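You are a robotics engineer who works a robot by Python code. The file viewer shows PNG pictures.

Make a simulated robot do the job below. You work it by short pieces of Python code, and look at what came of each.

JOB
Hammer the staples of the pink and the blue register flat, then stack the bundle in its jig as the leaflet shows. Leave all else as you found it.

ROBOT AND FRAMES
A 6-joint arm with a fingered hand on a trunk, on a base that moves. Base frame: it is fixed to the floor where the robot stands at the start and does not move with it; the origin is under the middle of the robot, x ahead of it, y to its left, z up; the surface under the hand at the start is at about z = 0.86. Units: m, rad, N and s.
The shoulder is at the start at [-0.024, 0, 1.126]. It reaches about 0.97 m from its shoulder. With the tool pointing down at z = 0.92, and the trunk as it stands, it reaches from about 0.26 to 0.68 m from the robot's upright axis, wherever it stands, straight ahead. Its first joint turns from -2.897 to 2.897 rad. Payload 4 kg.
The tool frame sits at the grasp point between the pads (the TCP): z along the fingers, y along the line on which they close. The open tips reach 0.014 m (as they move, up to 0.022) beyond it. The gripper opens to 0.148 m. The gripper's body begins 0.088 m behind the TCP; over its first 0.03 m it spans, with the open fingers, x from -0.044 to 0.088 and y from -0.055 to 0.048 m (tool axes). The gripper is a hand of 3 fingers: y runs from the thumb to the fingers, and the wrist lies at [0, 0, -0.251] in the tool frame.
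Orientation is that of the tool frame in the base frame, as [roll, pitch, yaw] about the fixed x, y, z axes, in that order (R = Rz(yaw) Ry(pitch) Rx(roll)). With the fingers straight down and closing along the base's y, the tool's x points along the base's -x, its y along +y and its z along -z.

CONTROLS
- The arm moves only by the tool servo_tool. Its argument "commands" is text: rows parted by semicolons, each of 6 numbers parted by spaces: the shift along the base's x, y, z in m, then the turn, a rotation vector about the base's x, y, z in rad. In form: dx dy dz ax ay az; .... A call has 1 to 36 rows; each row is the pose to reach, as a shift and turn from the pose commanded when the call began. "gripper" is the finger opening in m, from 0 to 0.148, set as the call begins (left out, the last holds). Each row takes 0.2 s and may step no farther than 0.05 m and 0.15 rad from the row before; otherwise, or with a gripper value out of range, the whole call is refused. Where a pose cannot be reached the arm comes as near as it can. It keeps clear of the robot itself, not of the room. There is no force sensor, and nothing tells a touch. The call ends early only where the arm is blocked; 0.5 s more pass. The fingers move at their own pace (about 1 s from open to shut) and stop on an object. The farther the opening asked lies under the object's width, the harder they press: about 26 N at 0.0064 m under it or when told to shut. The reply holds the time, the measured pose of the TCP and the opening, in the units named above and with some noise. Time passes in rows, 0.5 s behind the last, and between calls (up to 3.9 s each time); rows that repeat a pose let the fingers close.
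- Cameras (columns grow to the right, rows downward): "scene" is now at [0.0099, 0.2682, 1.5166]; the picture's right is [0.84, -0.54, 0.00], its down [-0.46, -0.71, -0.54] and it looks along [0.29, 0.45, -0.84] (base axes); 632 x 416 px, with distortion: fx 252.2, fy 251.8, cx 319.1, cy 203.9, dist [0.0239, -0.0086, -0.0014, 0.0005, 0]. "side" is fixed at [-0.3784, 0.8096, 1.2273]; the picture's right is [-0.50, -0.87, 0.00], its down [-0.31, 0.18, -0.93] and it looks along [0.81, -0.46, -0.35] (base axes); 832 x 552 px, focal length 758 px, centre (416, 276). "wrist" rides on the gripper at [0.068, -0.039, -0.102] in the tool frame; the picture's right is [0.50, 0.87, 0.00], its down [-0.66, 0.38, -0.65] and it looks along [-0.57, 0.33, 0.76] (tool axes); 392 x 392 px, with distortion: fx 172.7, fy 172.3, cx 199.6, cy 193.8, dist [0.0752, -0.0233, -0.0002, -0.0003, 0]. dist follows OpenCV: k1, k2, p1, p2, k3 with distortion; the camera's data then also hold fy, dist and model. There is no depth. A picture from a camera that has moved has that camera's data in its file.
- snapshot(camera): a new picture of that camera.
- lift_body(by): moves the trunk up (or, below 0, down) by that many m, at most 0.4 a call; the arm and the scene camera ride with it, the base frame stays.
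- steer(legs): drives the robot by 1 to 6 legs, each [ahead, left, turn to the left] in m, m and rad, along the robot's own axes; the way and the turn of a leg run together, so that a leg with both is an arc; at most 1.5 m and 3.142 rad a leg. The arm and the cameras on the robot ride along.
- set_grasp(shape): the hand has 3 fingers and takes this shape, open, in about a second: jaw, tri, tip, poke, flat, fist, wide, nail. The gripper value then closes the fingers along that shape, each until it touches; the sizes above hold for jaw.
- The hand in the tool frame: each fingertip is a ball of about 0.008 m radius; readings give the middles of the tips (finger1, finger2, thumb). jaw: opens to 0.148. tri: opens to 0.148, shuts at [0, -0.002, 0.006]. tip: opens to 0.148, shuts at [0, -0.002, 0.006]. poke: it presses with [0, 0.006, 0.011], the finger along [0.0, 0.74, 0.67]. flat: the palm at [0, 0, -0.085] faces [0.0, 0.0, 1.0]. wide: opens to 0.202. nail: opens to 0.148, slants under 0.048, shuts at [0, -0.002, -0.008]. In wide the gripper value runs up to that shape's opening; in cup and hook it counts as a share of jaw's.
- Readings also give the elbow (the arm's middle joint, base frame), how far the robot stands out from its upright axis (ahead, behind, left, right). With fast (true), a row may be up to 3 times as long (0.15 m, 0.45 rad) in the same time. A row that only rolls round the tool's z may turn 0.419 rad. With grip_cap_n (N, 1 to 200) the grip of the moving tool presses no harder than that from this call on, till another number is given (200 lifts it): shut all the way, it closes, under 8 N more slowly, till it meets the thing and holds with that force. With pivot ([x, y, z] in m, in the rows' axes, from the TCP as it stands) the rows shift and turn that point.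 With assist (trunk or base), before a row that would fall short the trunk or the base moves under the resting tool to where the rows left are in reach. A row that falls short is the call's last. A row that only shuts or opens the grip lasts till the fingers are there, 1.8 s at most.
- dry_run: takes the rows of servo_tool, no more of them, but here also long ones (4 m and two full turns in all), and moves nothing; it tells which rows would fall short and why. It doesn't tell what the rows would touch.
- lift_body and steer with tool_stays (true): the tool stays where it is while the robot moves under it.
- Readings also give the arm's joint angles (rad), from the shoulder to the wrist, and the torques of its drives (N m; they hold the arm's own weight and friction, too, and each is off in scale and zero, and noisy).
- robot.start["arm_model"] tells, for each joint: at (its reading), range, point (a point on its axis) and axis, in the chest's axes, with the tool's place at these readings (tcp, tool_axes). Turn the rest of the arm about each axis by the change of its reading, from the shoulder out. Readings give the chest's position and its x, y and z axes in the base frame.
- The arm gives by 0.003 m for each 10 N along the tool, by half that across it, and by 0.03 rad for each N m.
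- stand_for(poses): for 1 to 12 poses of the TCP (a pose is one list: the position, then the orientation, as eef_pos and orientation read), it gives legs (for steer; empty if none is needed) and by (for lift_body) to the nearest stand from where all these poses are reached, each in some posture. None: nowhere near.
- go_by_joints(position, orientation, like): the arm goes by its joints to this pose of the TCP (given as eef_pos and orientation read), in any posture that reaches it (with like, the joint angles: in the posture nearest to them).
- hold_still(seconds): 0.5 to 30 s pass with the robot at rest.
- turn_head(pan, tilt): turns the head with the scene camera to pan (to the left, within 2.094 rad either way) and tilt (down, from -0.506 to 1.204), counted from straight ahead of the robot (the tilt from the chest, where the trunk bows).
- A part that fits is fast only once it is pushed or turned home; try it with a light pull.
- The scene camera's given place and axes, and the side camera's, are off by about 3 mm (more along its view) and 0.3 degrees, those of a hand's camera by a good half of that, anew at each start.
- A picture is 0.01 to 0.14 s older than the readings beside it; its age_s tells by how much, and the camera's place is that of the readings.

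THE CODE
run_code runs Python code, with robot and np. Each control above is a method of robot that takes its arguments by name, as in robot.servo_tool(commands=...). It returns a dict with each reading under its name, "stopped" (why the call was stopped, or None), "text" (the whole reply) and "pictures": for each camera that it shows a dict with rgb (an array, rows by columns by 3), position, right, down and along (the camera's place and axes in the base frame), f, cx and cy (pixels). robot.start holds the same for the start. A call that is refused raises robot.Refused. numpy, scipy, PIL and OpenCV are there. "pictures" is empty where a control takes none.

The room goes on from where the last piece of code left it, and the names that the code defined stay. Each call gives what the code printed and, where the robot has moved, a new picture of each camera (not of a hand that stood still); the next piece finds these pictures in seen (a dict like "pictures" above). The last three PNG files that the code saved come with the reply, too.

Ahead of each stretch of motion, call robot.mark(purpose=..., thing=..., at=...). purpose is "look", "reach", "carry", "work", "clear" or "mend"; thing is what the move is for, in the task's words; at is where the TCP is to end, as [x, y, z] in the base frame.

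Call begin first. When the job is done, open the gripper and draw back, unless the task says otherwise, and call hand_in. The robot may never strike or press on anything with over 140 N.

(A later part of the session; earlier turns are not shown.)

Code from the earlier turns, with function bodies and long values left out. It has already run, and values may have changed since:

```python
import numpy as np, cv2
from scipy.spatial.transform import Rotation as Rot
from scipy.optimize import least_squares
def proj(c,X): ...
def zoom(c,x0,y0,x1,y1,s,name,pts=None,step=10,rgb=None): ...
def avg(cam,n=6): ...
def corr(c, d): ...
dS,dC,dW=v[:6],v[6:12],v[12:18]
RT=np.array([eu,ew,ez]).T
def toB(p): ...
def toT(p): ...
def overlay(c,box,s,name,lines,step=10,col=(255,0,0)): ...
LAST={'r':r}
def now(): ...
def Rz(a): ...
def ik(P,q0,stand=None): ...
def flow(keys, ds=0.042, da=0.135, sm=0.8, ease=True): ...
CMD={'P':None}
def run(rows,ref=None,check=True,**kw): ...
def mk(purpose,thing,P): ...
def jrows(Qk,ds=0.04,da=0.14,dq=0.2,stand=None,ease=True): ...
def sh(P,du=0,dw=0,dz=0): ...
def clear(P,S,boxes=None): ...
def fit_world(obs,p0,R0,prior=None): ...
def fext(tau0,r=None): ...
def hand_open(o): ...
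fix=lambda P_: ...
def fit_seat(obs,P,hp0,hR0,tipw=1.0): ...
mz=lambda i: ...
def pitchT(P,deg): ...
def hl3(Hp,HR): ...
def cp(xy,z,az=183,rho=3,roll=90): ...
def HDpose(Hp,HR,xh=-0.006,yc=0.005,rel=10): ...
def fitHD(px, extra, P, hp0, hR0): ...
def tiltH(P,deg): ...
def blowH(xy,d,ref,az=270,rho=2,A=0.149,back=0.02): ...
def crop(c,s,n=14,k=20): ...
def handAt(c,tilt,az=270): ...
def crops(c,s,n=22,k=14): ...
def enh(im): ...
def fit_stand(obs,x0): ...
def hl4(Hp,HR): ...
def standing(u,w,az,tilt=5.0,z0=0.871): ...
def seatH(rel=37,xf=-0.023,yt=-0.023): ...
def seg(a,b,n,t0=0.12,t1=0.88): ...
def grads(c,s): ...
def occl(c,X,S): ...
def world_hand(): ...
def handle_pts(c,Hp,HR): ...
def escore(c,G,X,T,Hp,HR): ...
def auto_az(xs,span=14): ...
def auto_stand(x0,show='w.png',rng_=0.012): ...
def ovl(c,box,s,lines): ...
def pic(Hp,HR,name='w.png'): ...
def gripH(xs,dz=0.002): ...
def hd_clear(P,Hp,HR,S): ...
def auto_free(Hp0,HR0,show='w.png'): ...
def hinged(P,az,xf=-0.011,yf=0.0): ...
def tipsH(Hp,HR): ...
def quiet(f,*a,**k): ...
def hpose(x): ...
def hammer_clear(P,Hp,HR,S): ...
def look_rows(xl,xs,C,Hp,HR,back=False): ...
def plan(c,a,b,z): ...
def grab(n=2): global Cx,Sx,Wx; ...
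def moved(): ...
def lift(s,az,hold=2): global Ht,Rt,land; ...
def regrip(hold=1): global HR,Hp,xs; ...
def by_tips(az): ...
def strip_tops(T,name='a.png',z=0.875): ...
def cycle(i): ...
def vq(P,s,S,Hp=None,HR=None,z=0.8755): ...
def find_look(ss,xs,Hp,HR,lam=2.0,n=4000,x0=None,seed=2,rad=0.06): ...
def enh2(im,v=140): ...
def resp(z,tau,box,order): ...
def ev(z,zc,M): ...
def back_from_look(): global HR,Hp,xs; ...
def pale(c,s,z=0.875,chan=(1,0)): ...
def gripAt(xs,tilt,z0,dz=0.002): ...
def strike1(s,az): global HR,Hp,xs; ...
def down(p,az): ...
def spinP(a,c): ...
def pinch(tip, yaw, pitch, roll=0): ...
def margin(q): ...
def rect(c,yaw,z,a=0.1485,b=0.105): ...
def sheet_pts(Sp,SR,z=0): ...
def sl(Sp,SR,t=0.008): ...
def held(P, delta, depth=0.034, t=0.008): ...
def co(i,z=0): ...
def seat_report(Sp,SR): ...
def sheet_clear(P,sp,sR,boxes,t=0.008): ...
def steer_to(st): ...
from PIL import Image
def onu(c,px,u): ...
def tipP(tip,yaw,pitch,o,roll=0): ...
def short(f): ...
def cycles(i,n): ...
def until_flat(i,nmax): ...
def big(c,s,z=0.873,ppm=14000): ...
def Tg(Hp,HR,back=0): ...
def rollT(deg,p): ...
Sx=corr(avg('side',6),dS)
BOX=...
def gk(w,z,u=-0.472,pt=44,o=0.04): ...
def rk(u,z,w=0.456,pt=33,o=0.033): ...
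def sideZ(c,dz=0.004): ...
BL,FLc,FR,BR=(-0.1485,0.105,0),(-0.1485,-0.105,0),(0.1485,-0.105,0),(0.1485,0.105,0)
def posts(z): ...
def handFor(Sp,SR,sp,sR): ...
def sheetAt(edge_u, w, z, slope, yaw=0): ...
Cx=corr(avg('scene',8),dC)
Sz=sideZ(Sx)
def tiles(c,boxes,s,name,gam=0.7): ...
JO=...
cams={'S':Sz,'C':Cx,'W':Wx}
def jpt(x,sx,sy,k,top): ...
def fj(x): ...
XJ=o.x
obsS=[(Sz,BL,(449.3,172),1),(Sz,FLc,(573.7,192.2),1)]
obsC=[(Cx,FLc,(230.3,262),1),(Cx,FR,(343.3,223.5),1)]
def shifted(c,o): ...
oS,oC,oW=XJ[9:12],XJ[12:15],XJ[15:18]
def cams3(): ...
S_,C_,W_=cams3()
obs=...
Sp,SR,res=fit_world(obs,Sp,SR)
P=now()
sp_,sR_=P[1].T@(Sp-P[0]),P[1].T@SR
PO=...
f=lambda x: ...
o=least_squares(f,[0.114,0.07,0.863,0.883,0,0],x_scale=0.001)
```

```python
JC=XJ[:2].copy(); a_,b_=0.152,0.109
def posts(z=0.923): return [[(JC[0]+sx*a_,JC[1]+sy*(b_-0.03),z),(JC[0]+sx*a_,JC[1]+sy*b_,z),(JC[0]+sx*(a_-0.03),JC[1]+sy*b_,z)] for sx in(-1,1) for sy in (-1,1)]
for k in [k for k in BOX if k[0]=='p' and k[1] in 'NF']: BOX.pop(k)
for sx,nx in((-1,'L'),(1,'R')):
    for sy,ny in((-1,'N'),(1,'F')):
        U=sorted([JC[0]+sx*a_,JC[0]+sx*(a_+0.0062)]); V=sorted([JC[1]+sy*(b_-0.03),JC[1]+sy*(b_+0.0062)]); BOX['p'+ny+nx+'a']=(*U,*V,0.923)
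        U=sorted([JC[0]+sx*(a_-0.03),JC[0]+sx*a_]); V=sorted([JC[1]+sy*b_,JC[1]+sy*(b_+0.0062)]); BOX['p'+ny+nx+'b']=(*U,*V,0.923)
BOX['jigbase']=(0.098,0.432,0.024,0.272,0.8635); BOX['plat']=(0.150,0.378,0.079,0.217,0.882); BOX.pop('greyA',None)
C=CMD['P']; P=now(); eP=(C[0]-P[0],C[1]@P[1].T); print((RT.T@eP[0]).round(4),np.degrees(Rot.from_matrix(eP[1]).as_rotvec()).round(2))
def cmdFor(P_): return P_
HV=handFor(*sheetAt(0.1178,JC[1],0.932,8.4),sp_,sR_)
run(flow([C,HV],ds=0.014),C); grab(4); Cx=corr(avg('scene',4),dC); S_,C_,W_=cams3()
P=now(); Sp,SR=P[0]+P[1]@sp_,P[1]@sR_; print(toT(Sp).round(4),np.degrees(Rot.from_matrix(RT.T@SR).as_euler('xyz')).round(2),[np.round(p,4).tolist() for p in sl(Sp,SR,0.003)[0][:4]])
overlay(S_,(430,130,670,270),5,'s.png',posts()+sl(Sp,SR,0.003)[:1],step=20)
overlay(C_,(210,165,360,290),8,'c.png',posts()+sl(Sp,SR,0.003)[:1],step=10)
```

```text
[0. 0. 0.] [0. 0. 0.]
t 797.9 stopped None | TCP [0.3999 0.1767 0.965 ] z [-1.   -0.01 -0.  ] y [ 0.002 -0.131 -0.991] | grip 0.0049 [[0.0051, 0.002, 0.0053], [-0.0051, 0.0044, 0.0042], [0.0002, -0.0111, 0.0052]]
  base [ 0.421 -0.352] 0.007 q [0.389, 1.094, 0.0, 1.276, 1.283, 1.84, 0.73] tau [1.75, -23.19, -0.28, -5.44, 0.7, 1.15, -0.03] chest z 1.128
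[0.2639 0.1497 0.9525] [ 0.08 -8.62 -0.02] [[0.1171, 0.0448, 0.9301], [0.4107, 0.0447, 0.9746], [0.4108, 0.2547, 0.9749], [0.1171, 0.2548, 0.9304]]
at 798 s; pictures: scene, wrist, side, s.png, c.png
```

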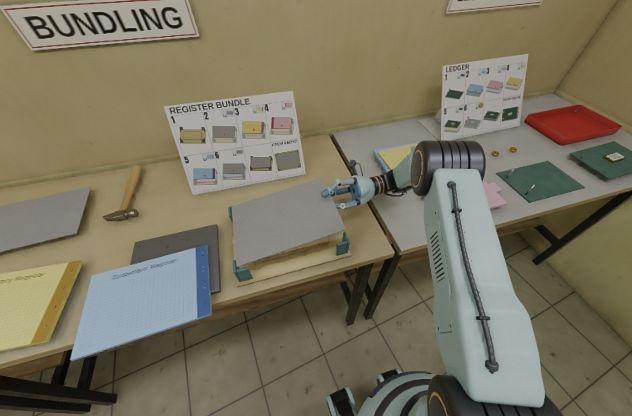

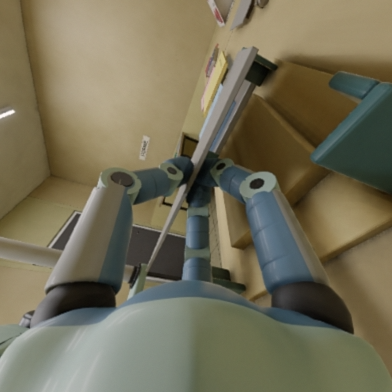

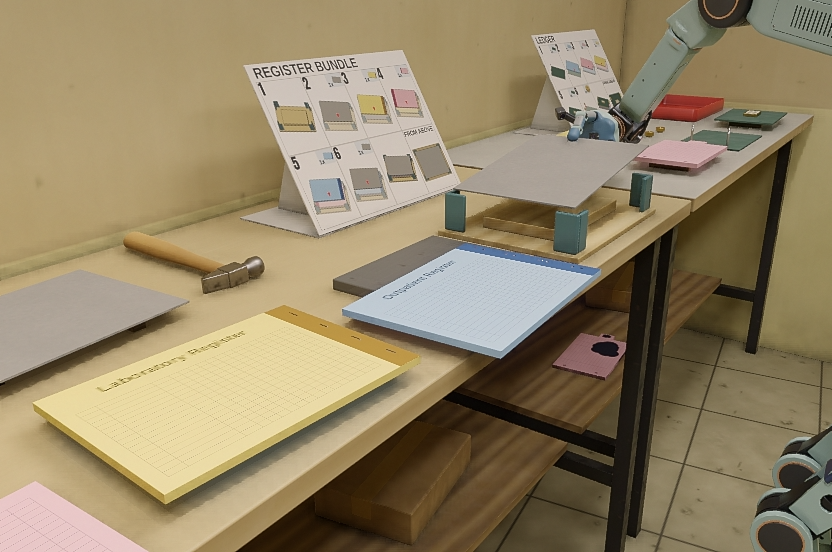

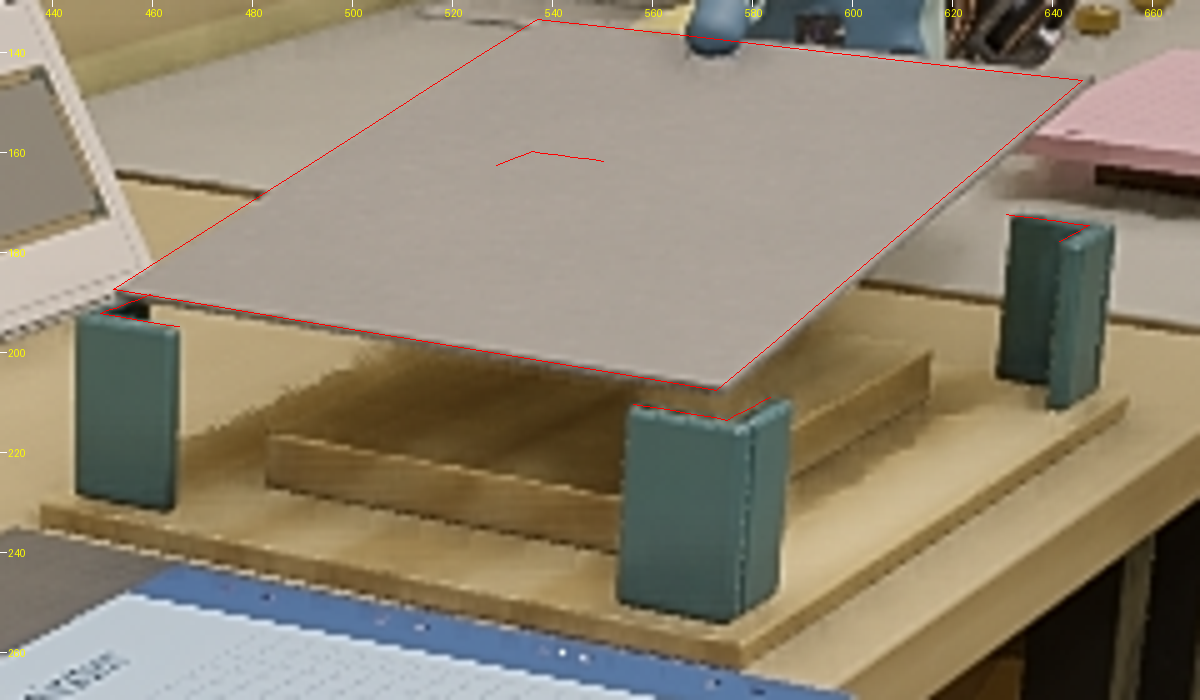

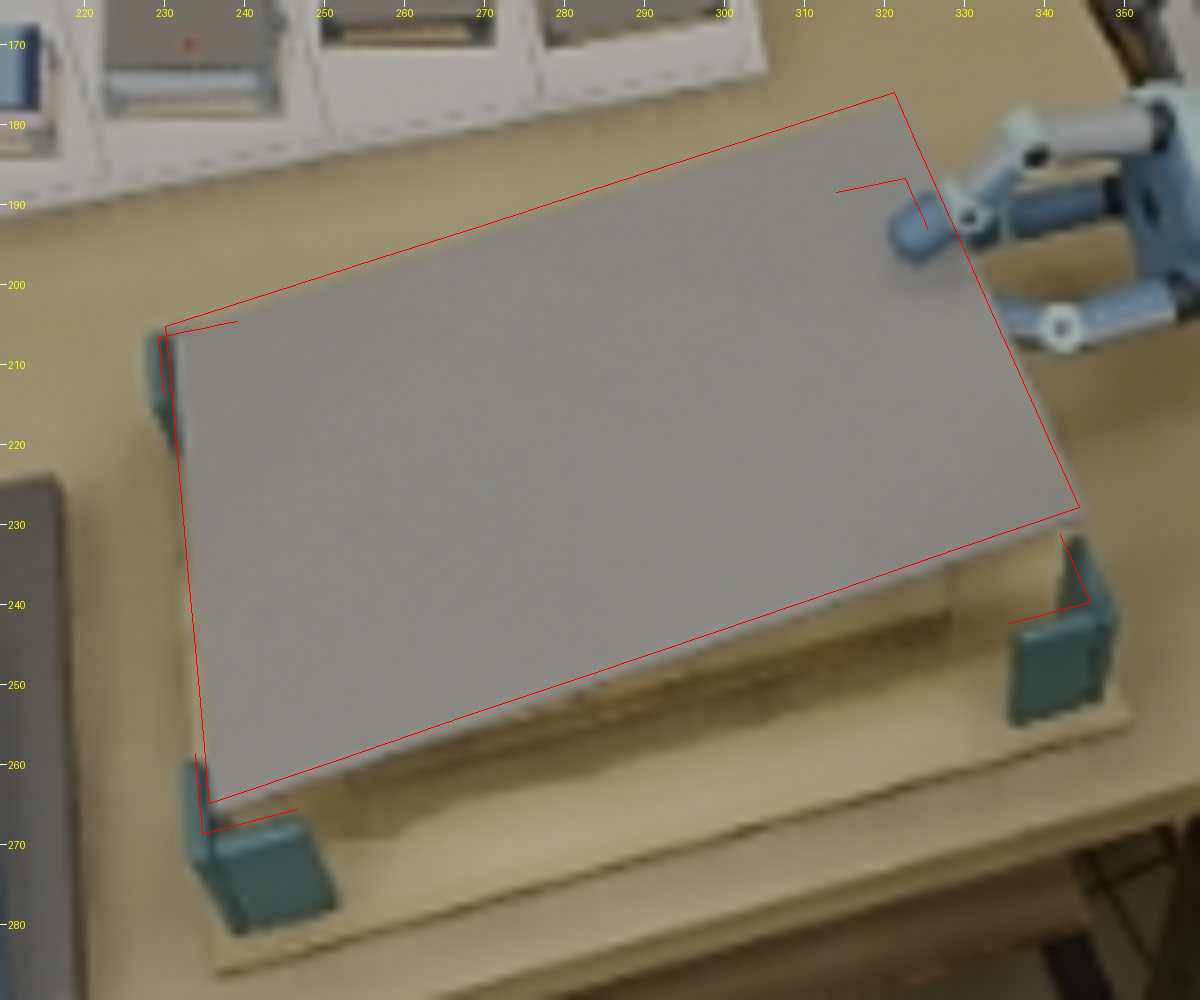

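```python
C=CMD['P']; tau0=LAST['r']['joint torques']
A=handFor(*sheetAt(0.1168,JC[1],0.884,8.4),sp_,sR_)
r1=flow([C,A],ds=0.016)
pp=toT(A[0]+A[1]@np.array([0,-0.004,0.005])); print(pp)
def tilt(P_,pp2,dpitch,droll):
    R=Rot.from_rotvec(RT@np.array([0,-np.radians(dpitch),0])).as_matrix()@P_[1]@Rz(np.radians(droll)); return toB(pp2)-R@np.array([0,-0.004,0.005]),R
print((RT.T@A[1]).round(3),(RT.T@tilt(A,pp,24,0)[1]).round(3),(RT.T@tilt(A,pp,24,4)[1]).round(3))
run(r1,C); print(fext(tau0)); grab(2)
zoom(Sx,430,130,670,270,5,'s.png',step=20)
```

```text
[0.39470726 0.1752802  0.92160354]
[[-0.011 -0.002 -1.   ]
 [ 0.991 -0.132 -0.01 ]
 [-0.132 -0.991  0.004]] [[ 0.044  0.401 -0.915]
 [ 0.991 -0.132 -0.01 ]
 [-0.125 -0.906 -0.403]] [[ 0.072  0.397 -0.915]
 [ 0.98  -0.201 -0.01 ]
 [-0.188 -0.896 -0.403]]
t 799.1 stopped None | TCP [0.3996 0.1766 0.918 ] z [-1.    -0.011 -0.002] y [ 0.004 -0.131 -0.991] | grip 0.0049 [[0.0051, 0.002, 0.0053], [-0.0051, 0.0044, 0.0042], [0.0002, -0.0111, 0.0052]]
  base [ 0.421 -0.352] 0.007 q [0.382, 1.201, 0.0, 1.203, 1.278, 1.826, 0.696] tau [1.11, -23.45, -0.42, -5.28, 0.76, 1.15, -0.05] chest z 1.128
[ 1.1  0.  -0.5]
at 799 s; pictures: scene, wrist, side, s.png
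```

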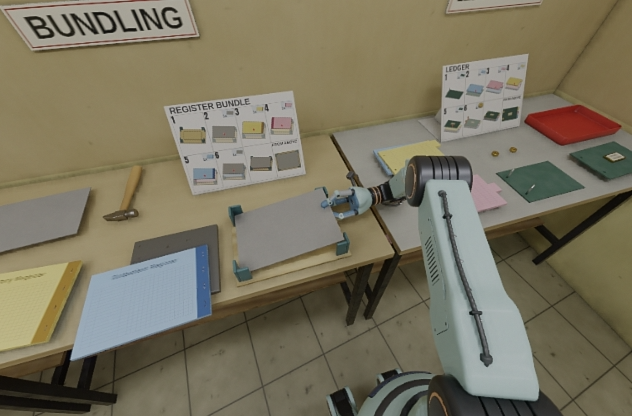

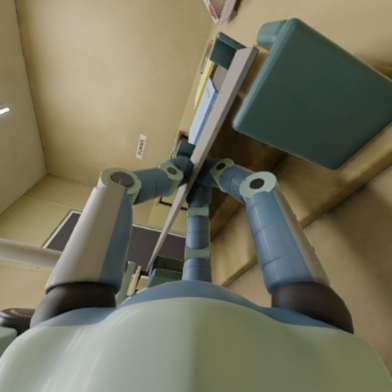

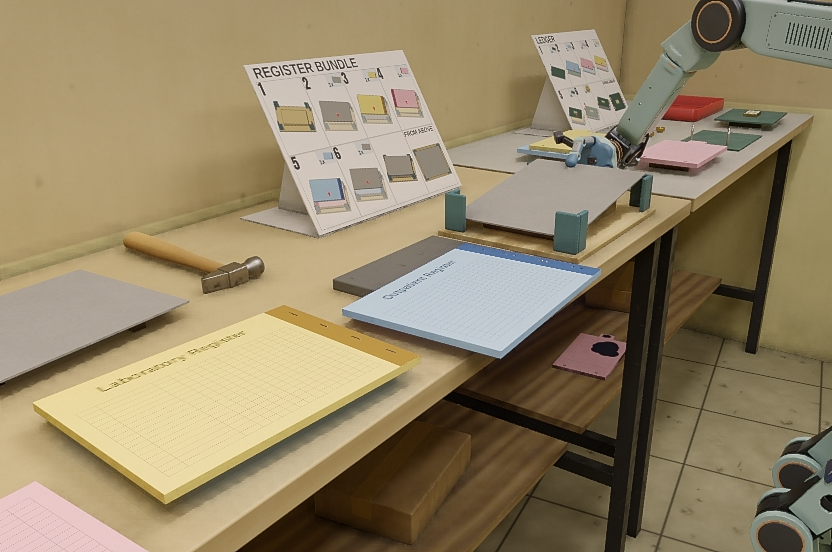

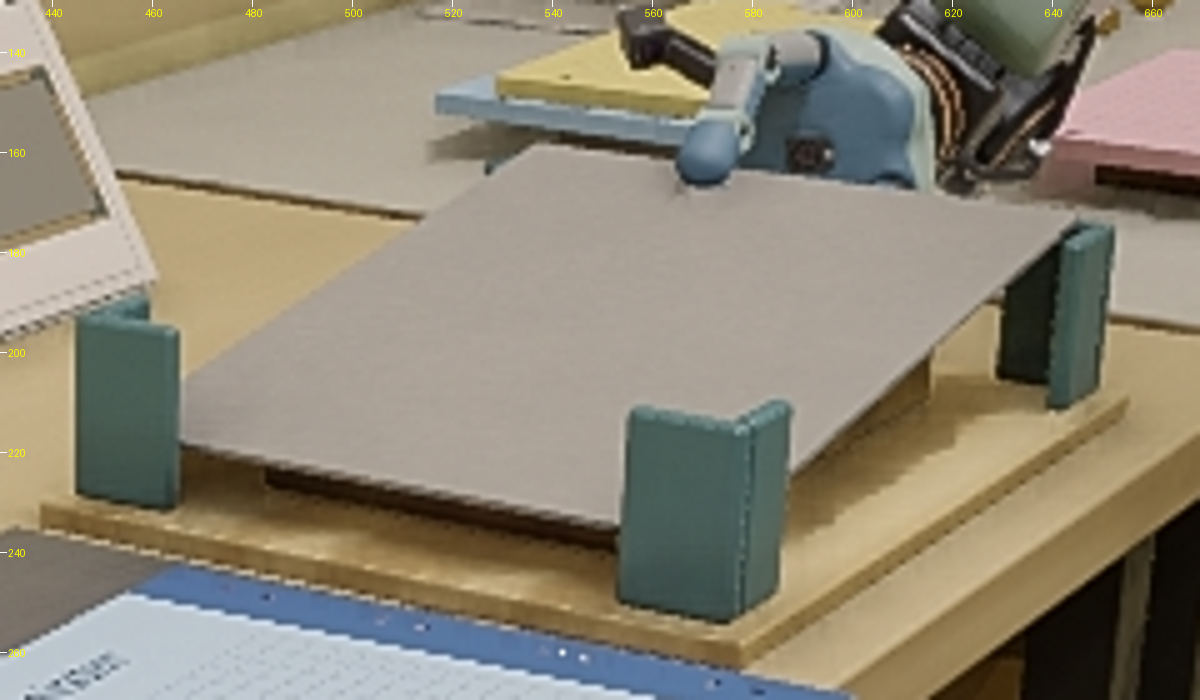

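```python
keys=[A,tilt(A,pp+[0.0008,0,-0.008],7,-1.5),tilt(A,pp+[0.002,0,-0.02],16,-3.5),tilt(A,[pp[0]+0.0026,pp[1],0.886],24,-5.5)]
rows=flow(keys,ds=0.012,da=0.08,sm=0.3); print([clear(p,hand_open(0.005))[0] for p in rows[-2:]])
run(rows,A); print(fext(tau0)); grab(3)
zoom(Sx,430,130,670,270,5,'s.png',step=20); zoom(Cx,210,165,380,290,7,'c.png',step=10); zoom(Wx,100,0,392,340,3,'w.png',step=20)
```

```text
[(0.0035, 'jigbase', 2), (0.0012, 'jigbase', 2)]
t 801.0 stopped None | TCP [0.4036 0.1759 0.8851] z [-0.915 -0.012 -0.404] y [ 0.404 -0.032 -0.914] | grip 0.0059 [[0.0042, 0.003, 0.0048], [-0.0055, 0.0049, 0.0042], [-0.0002, -0.0093, 0.0043]]
  base [ 0.421 -0.352] 0.007 q [0.363, 1.033, 0.0, 1.339, 1.068, 1.477, 0.621] tau [1.13, -21.97, -0.34, -5.64, 0.26, 0.66, 0.0] chest z 1.1279
[ 1.  -1.2  2.7]
at 801 s; pictures: scene, wrist, side, s.png, c.png, w.png
```

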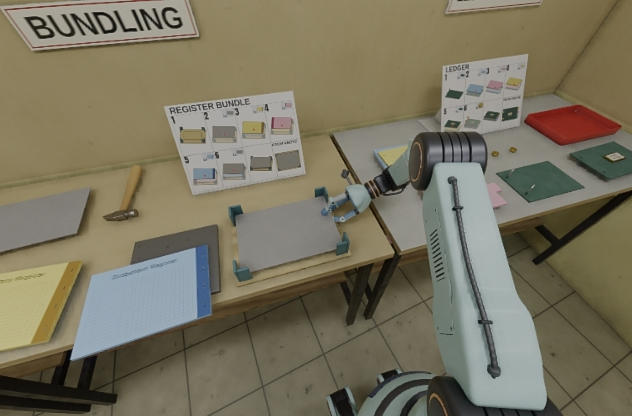

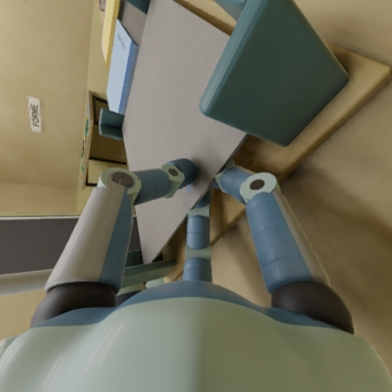

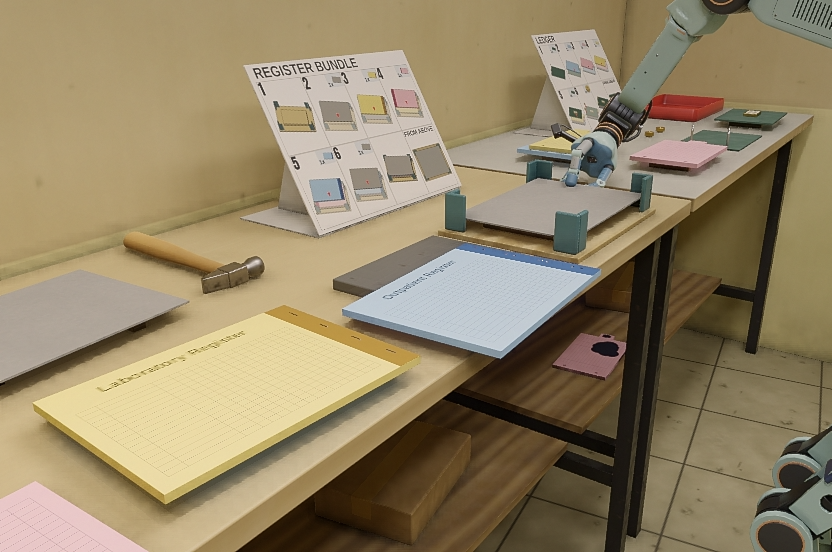

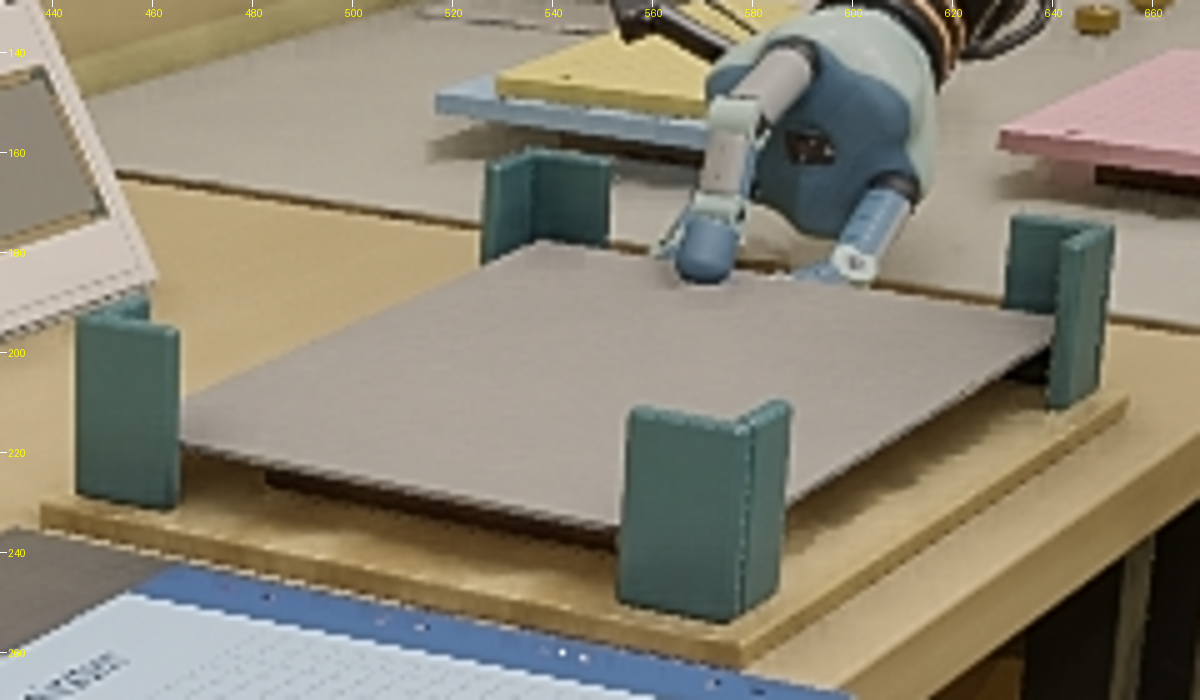

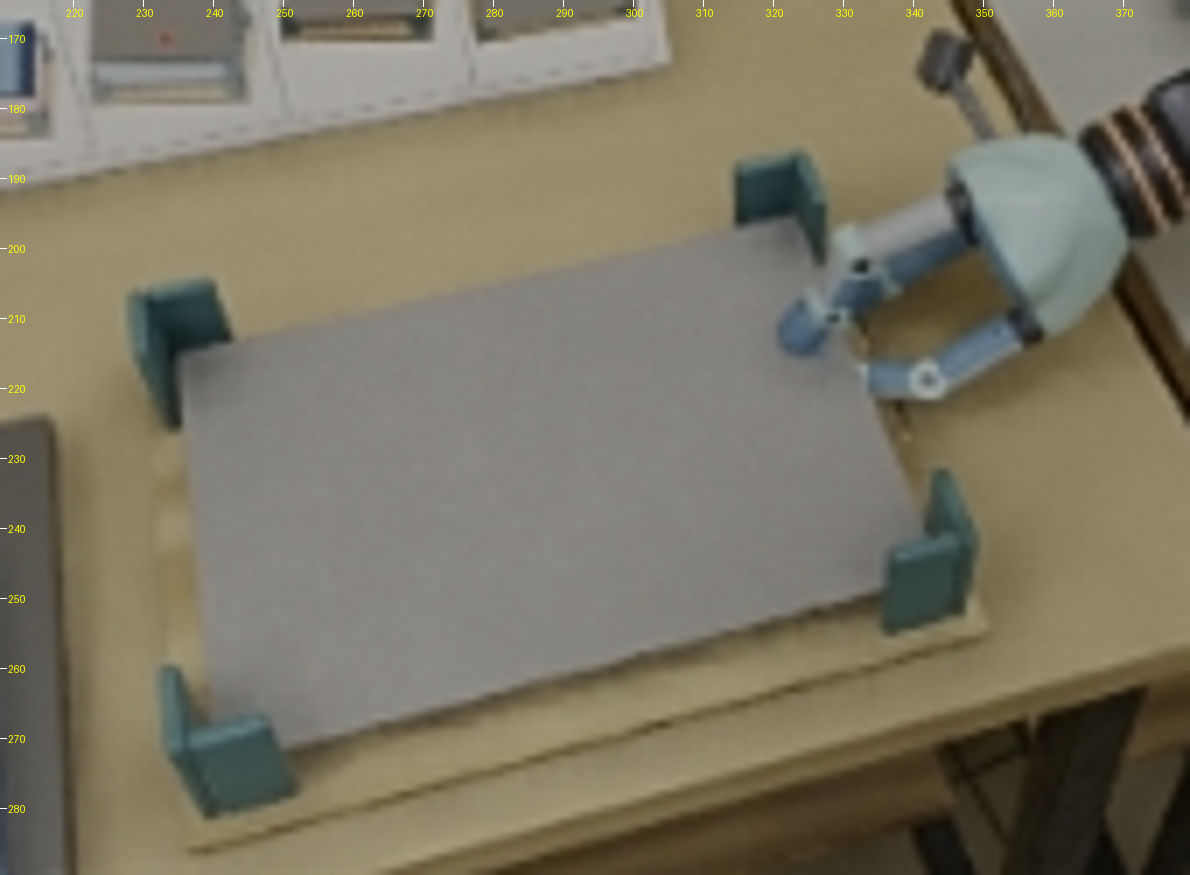

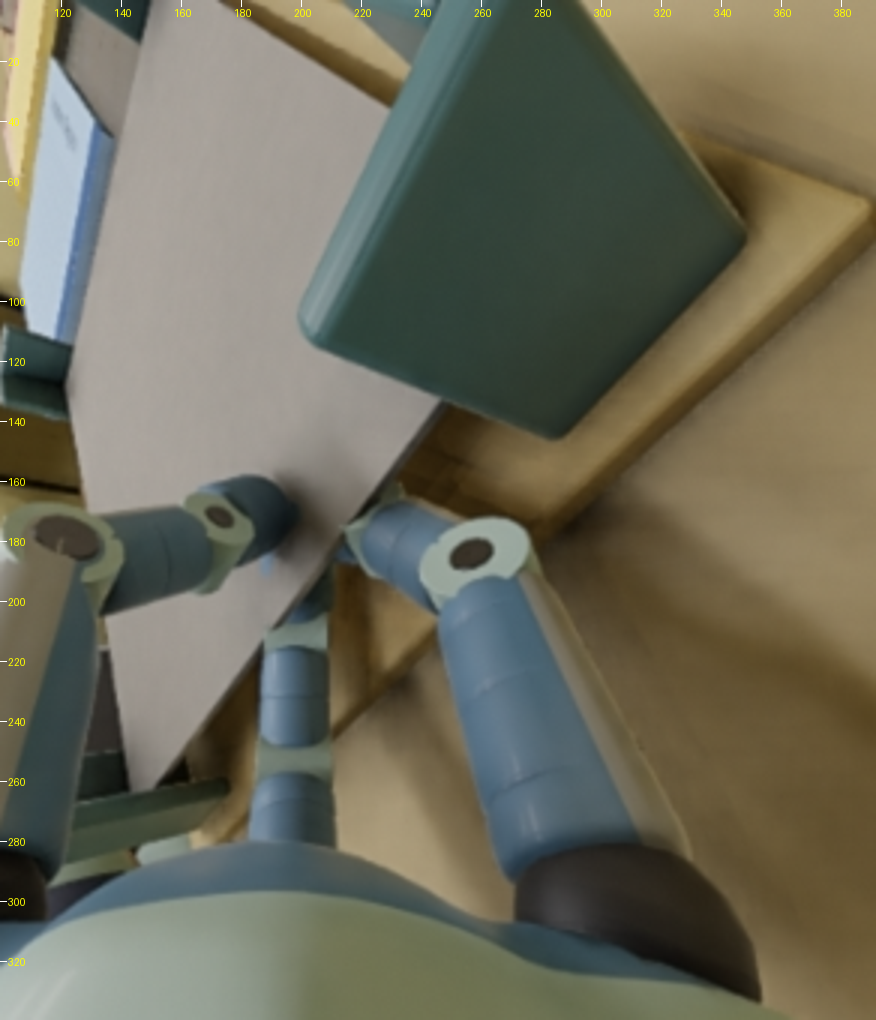

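```python
C=CMD['P']
rows=[C]+flow([C,sh(C,0.02,0,-0.0005),sh(C,0.036,0,0.002),sh(C,0.048,-0.005,0.03),sh(C,0.05,-0.03,0.09)],ds=0.024,sm=0.25)
print([clear(p,hand_open(0.018))[0][:2] for p in rows])
mk('clear','grey board',rows[-1])
run(rows,C,gripper=0.018); grab(3); Cx=corr(avg('scene',4),dC); S_,C_,W_=cams3()
overlay(S_,(430,130,670,270),5,'s.png',posts()+[rect(JC,0,0.885)],step=20)
overlay(C_,(210,165,360,290),8,'c.png',posts()+[rect(JC,0,0.885)],step=10)
```

```text
[(-0.0009, 'jigbase'), (0.0004, 'jigbase'), (0.0037, 'jigbase'), (0.0243, 'jigbase'), (0.0445, 'pFRa'), (0.0533, 'pFRa'), (0.0669, 'pFRa'), (0.0699, 'pNRa')]
t 803.7 stopped None | TCP [0.453  0.1463 0.9756] z [-0.915 -0.012 -0.404] y [ 0.404 -0.032 -0.914] | grip 0.0189 [[0.0153, 0.0088, 0.0058], [-0.0154, 0.0087, 0.0068], [-0.0002, -0.0169, 0.0057]]
  base [ 0.421 -0.352] 0.007 q [0.466, 0.843, 0.0, 1.445, 0.997, 1.583, 0.656] tau [1.36, -21.47, -0.19, -6.22, 0.47, 0.78, -0.01] chest z 1.1279
at 804 s; pictures: scene, wrist, side, s.png, c.png
```

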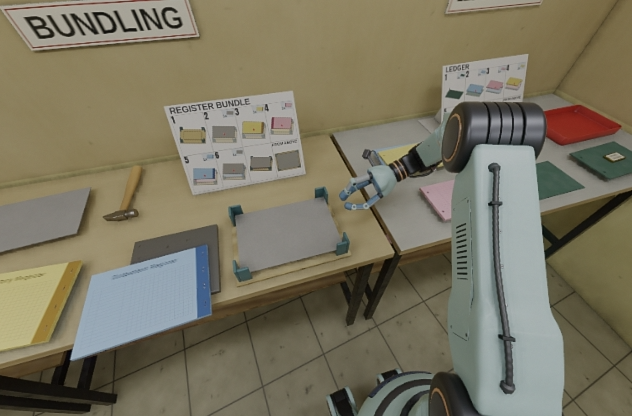

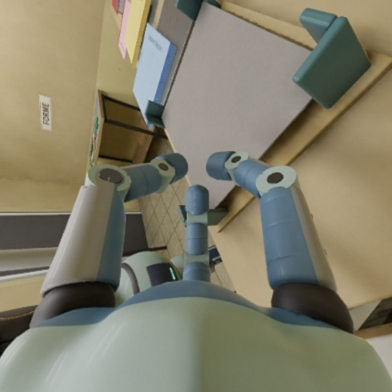

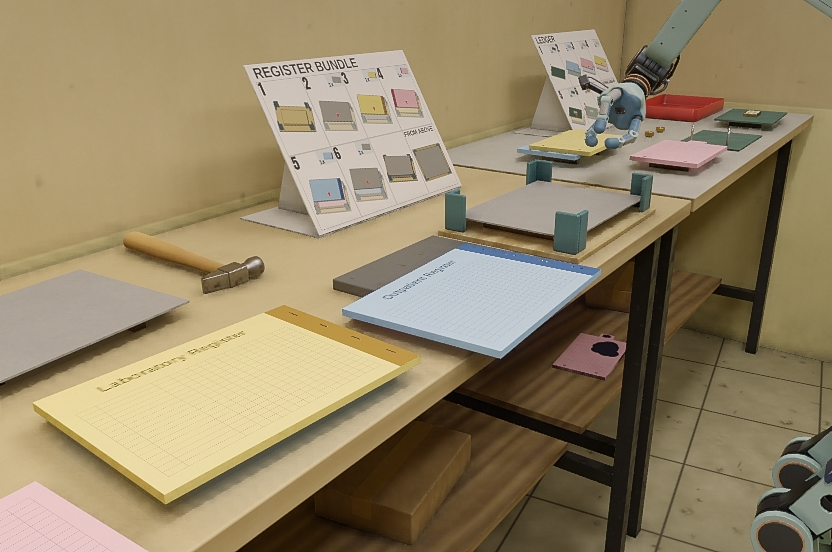

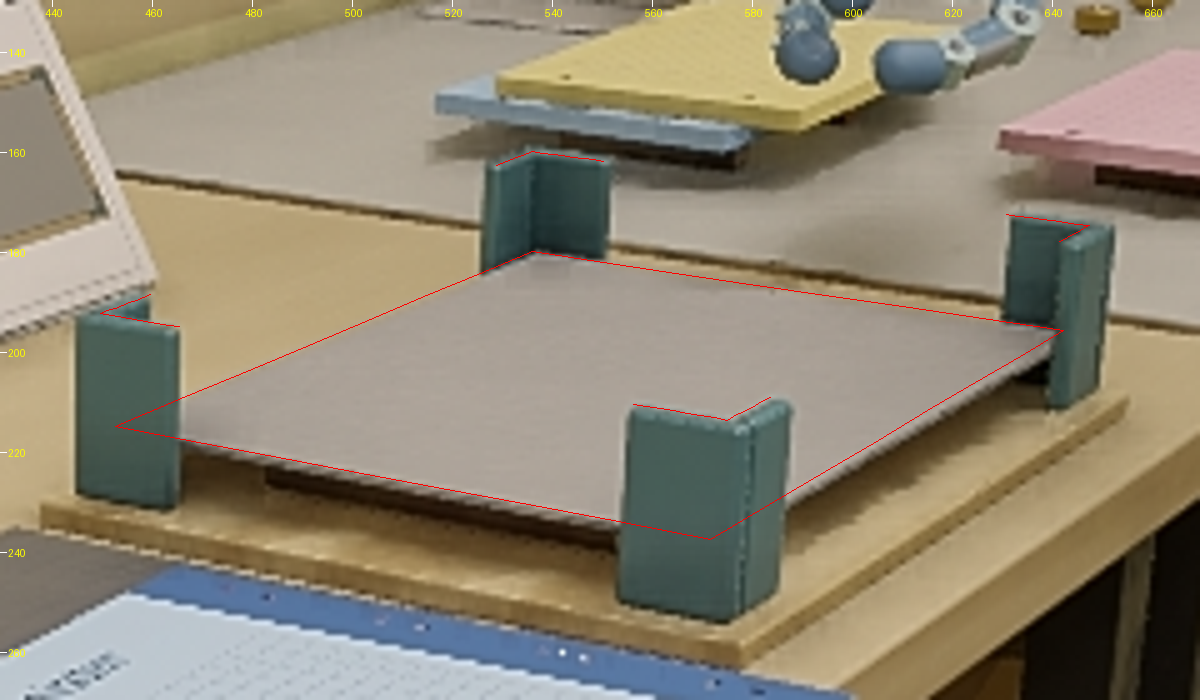

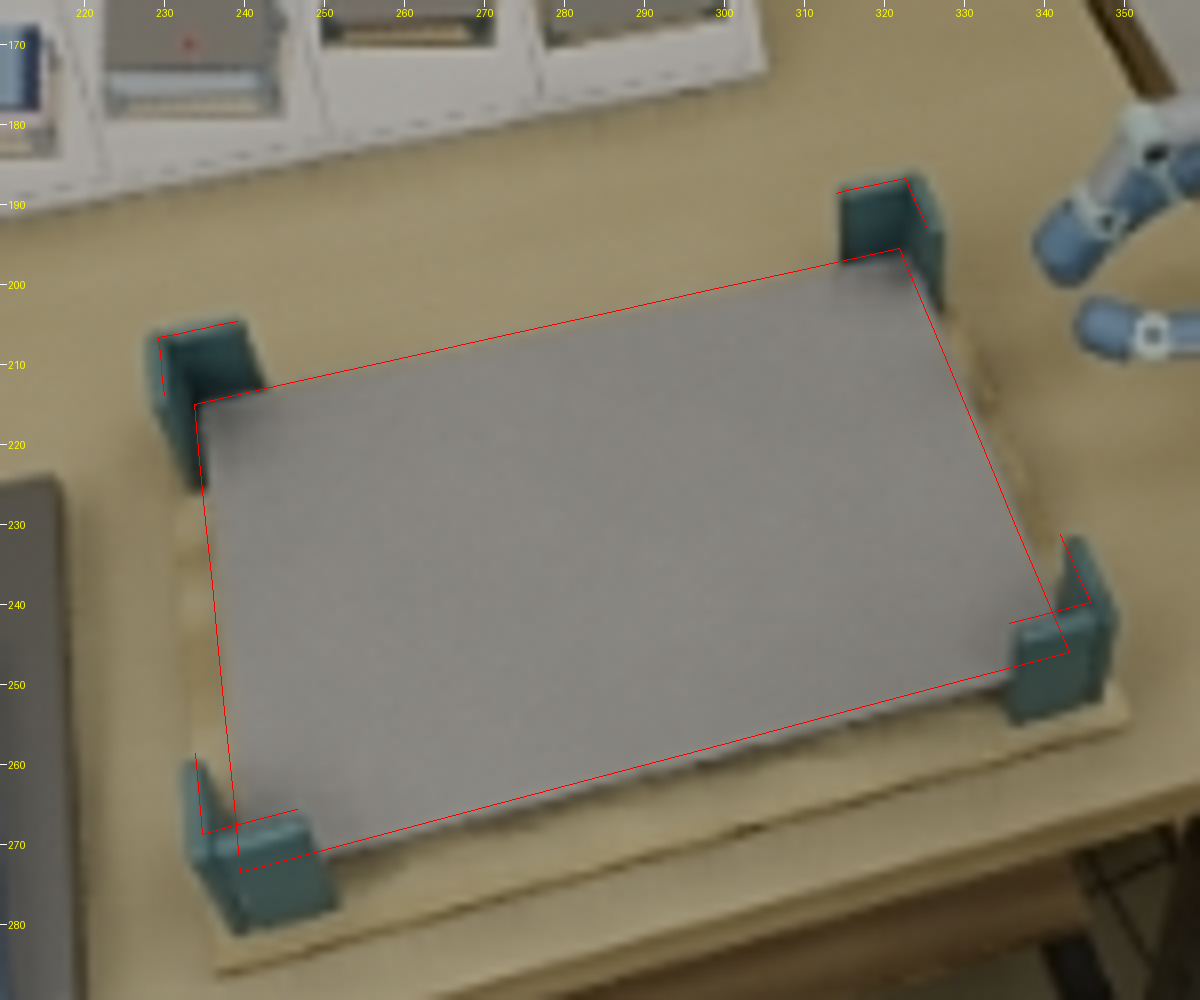

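```python
BOX['stack']=(JC[0]-0.1485,JC[0]+0.1485,JC[1]-0.105,JC[1]+0.105,0.885)
stY=(-0.66,-0.575,0)
robot.mark(purpose='reach',thing='yellow register',at=[round(float(x),4) for x in pinch([-0.47,0.042,0.876],-4.5,24)[0]])
steer_to(stY); grab(3); Cx=corr(avg('scene',4),dC); S_,C_,W_=cams3()
def fit_flat(obs,c0,yaw0,z):
    f=lambda x:np.concatenate([w*(proj(c,toB(np.r_[x[:2],z]+Rz(x[2])@np.array(m)))[0]-np.array(px)) for c,m,px,w in obs])
    o=least_squares(f,[*c0,np.radians(yaw0)],x_scale=0.001); print(o.x[:2].round(4),np.degrees(o.x[2]).round(2),o.fun.round(1)); return o.x[:2],np.degrees(o.x[2])
cY,yY=fit_flat([(S_,BL,(33,402),1),(S_,FLc,(165.5,494),1),(S_,BR,(285,304.3),1),(S_,FR,(420,355.5),1)],(-0.463,0.131),-4.5,0.880)
overlay(C_,(290,140,440,215),8,'c.png',[rect(cY,yY,0.880)],step=10)
```

```text
t 813.6 stopped None | TCP [-0.6367 -0.0751  0.9762] z [-0.914 -0.009 -0.405] y [ 0.405 -0.033 -0.914] | grip 0.0189 [[0.0153, 0.0088, 0.0058], [-0.0154, 0.0087, 0.0068], [-0.0002, -0.0169, 0.0057]]
  base [-0.669 -0.575] 0.003 q [0.466, 0.843, 0.0, 1.442, 0.997, 1.585, 0.656] tau [1.58, -20.74, -0.22, -6.16, 0.49, 0.8, -0.03] chest z 1.1286
[-0.4613  0.126 ] -4.46 [ 0.5  0.1 -0.4  0.1 -0.7  0.1  0.6 -0.4]
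at 814 s; pictures: scene, wrist, side, c.png
```

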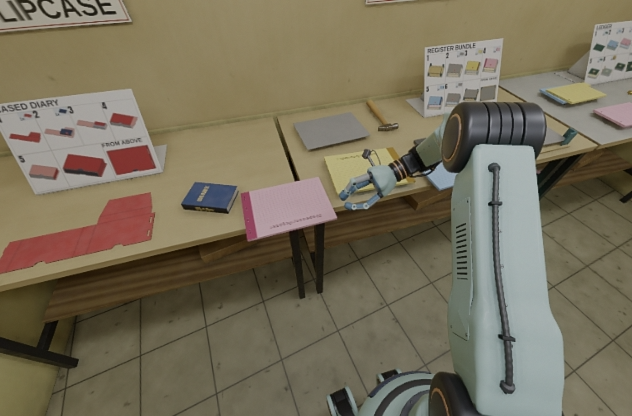

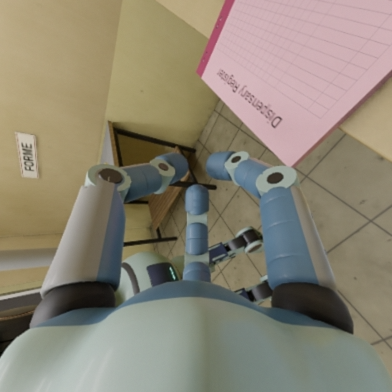

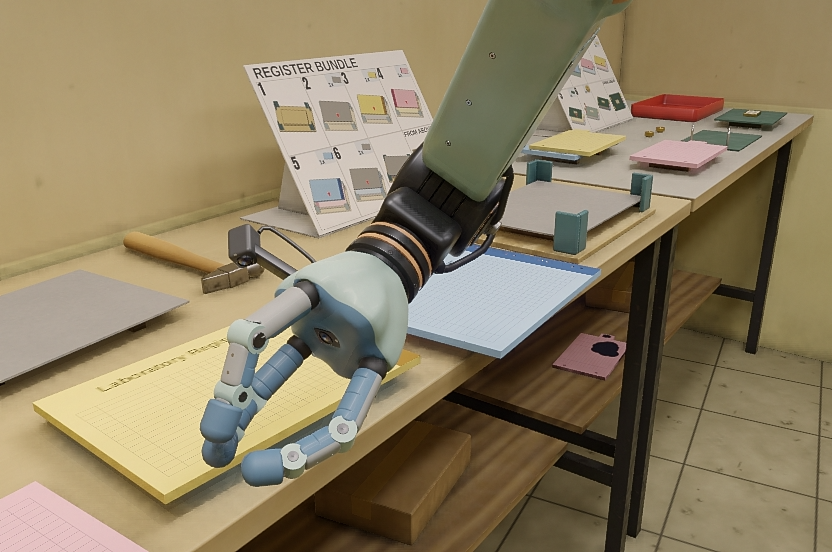

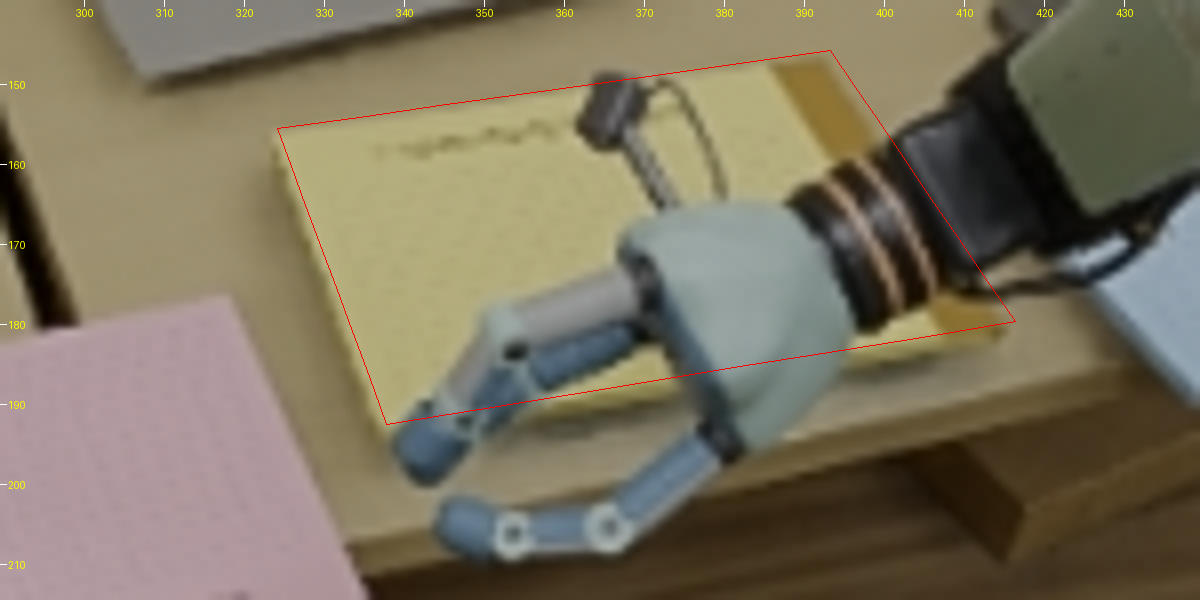

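```python
cY=np.array([-0.463,0.125]); yY=-4.5
def edgeP(c,yaw,d,z,pt=24,o=0.034,du=0):
    R=Rz(np.radians(yaw))[:2,:2]; p=c+R@np.array([du,-0.105+d]); return tipP([p[0],p[1],z],yaw,pt,o)
C=CMD['P']; q=np.array(LAST['r']['joint angles'])
PRE=edgeP(cY,yY,-0.028,0.8635); qg,e=ik(PRE,np.array([0.57,0.81,0,2.15,2.49,1.18,0.1])); print(qg.round(2),e)
q1,_=ik(edgeP(cY,yY+12,-0.06,0.885),qg)
R_,Q_=jrows([q,q1,qg]); R_[-1]=PRE
print(len(R_),[clear(p,hand_open(0.034))[0][0] for p in R_])
mk('reach','yellow register',edgeP(cY,yY,0.013,0.862))
run(R_,C,gripper=0.034); grab(3); S_,C_,W_=cams3()
overlay(W_,(60,0,392,340),3,'w.png',[rect(cY,yY,0.880),rect(cY,yY,0.872),[(-0.7,0,0.852),(-0.36,0,0.852)]],step=20)
```

```text
[0.45 0.81 0.   2.08 2.74 1.05 0.11] 4.4341225986669185e-07
14 [0.0755, 0.07, 0.0642, 0.0586, 0.0524, 0.044, 0.0371, 0.0328, 0.0319, 0.0337, 0.0363, 0.0316, 0.012, 0.0034]
t 816.8 stopped None | TCP [-0.4733 -0.0078  0.8763] z [ 0.074  0.911 -0.406] y [-0.035 -0.405 -0.914] | grip 0.0321 [[0.0209, 0.0125, 0.0057], [-0.0227, 0.0124, 0.0056], [-0.0004, -0.0251, 0.0054]]
  base [-0.67  -0.575] 0.003 q [0.445, 0.815, 0.0, 2.079, 2.74, 1.054, 0.112] tau [0.91, -19.14, -0.09, -3.49, 0.07, 1.01, -0.01] chest z 1.1285
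at 817 s; pictures: scene, wrist, side, w.png
```

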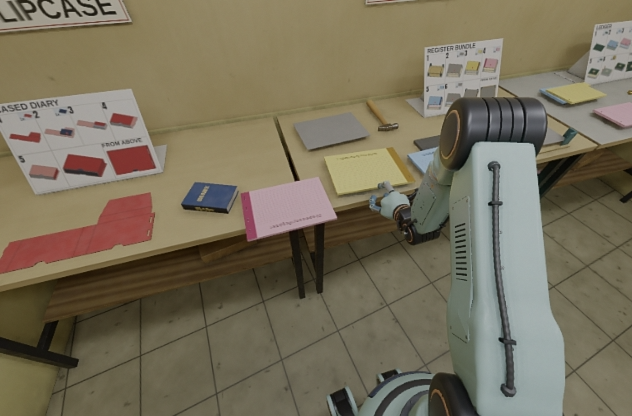

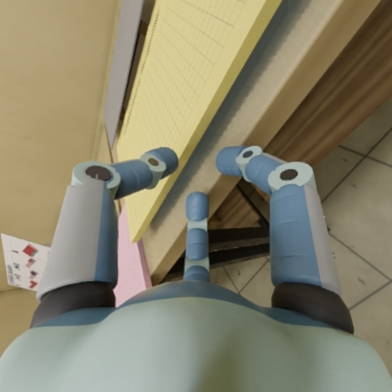

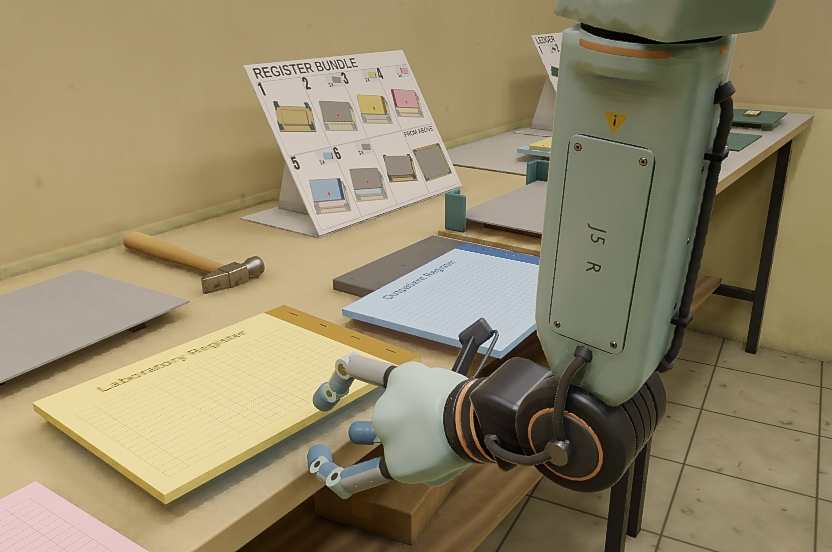

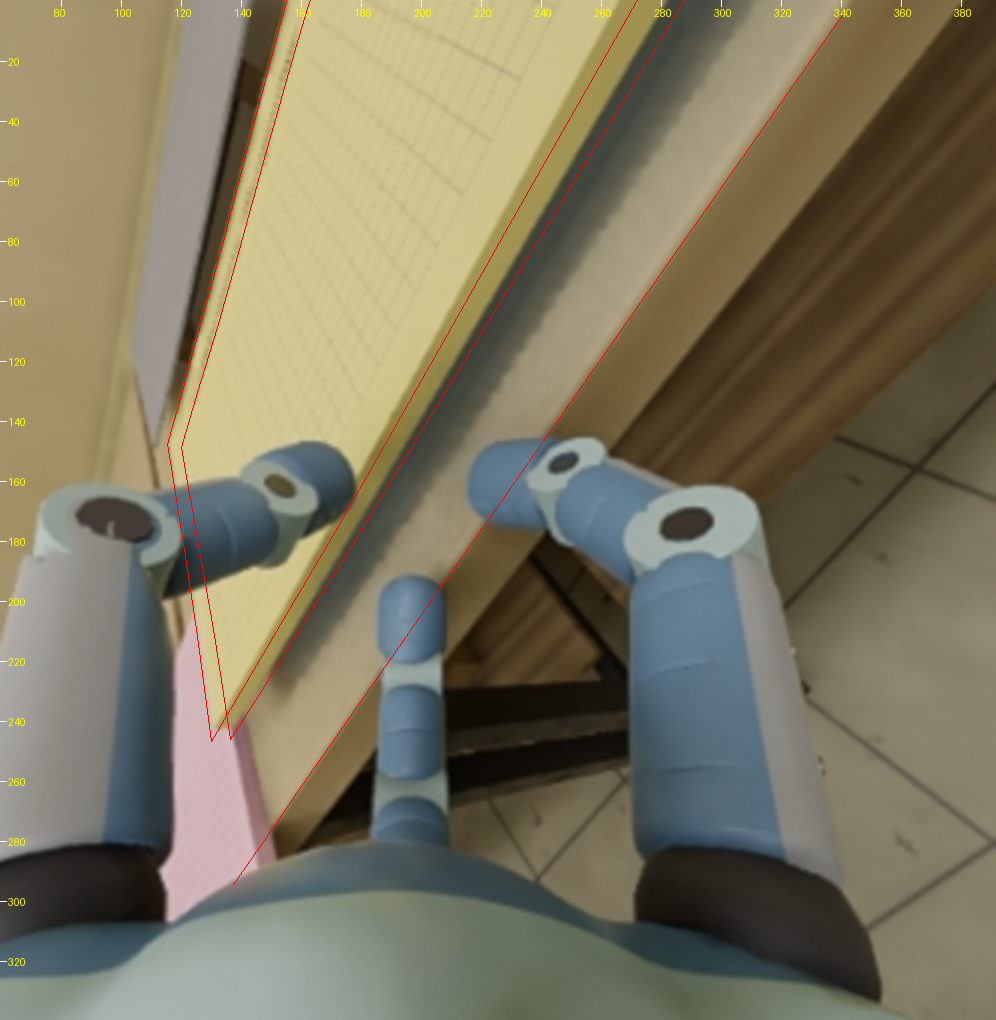

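```python
C=CMD['P']; tau0=LAST['r']['joint torques']
G=edgeP(cY,yY,0.016,0.8622)
run([edgeP(cY,yY,-0.014,0.8622),edgeP(cY,yY,0.004,0.8622),G],C); grab(2); print(fext(tau0)); S_,C_,W_=cams3()
overlay(W_,(60,0,392,340),3,'w.png',[rect(cY,yY,0.880),rect(cY,yY,0.872)],step=20)
zoom(Sx,0,270,460,552,3,'s.png',step=20)
```

```text
t 817.7 stopped None | TCP [-0.4698  0.0354  0.8733] z [ 0.072  0.911 -0.406] y [-0.034 -0.405 -0.914] | grip 0.0321 [[0.0209, 0.0125, 0.0057], [-0.0227, 0.0124, 0.0056], [-0.0004, -0.0251, 0.0054]]
  base [-0.669 -0.575] 0.003 q [0.41, 0.85, 0.0, 1.939, 2.751, 0.953, 0.15] tau [0.93, -19.81, -0.16, -3.88, 0.1, 0.9, -0.06] chest z 1.1286
[-0.1 -0.3 -0.7]
at 818 s; pictures: scene, wrist, side, w.png, s.png
```

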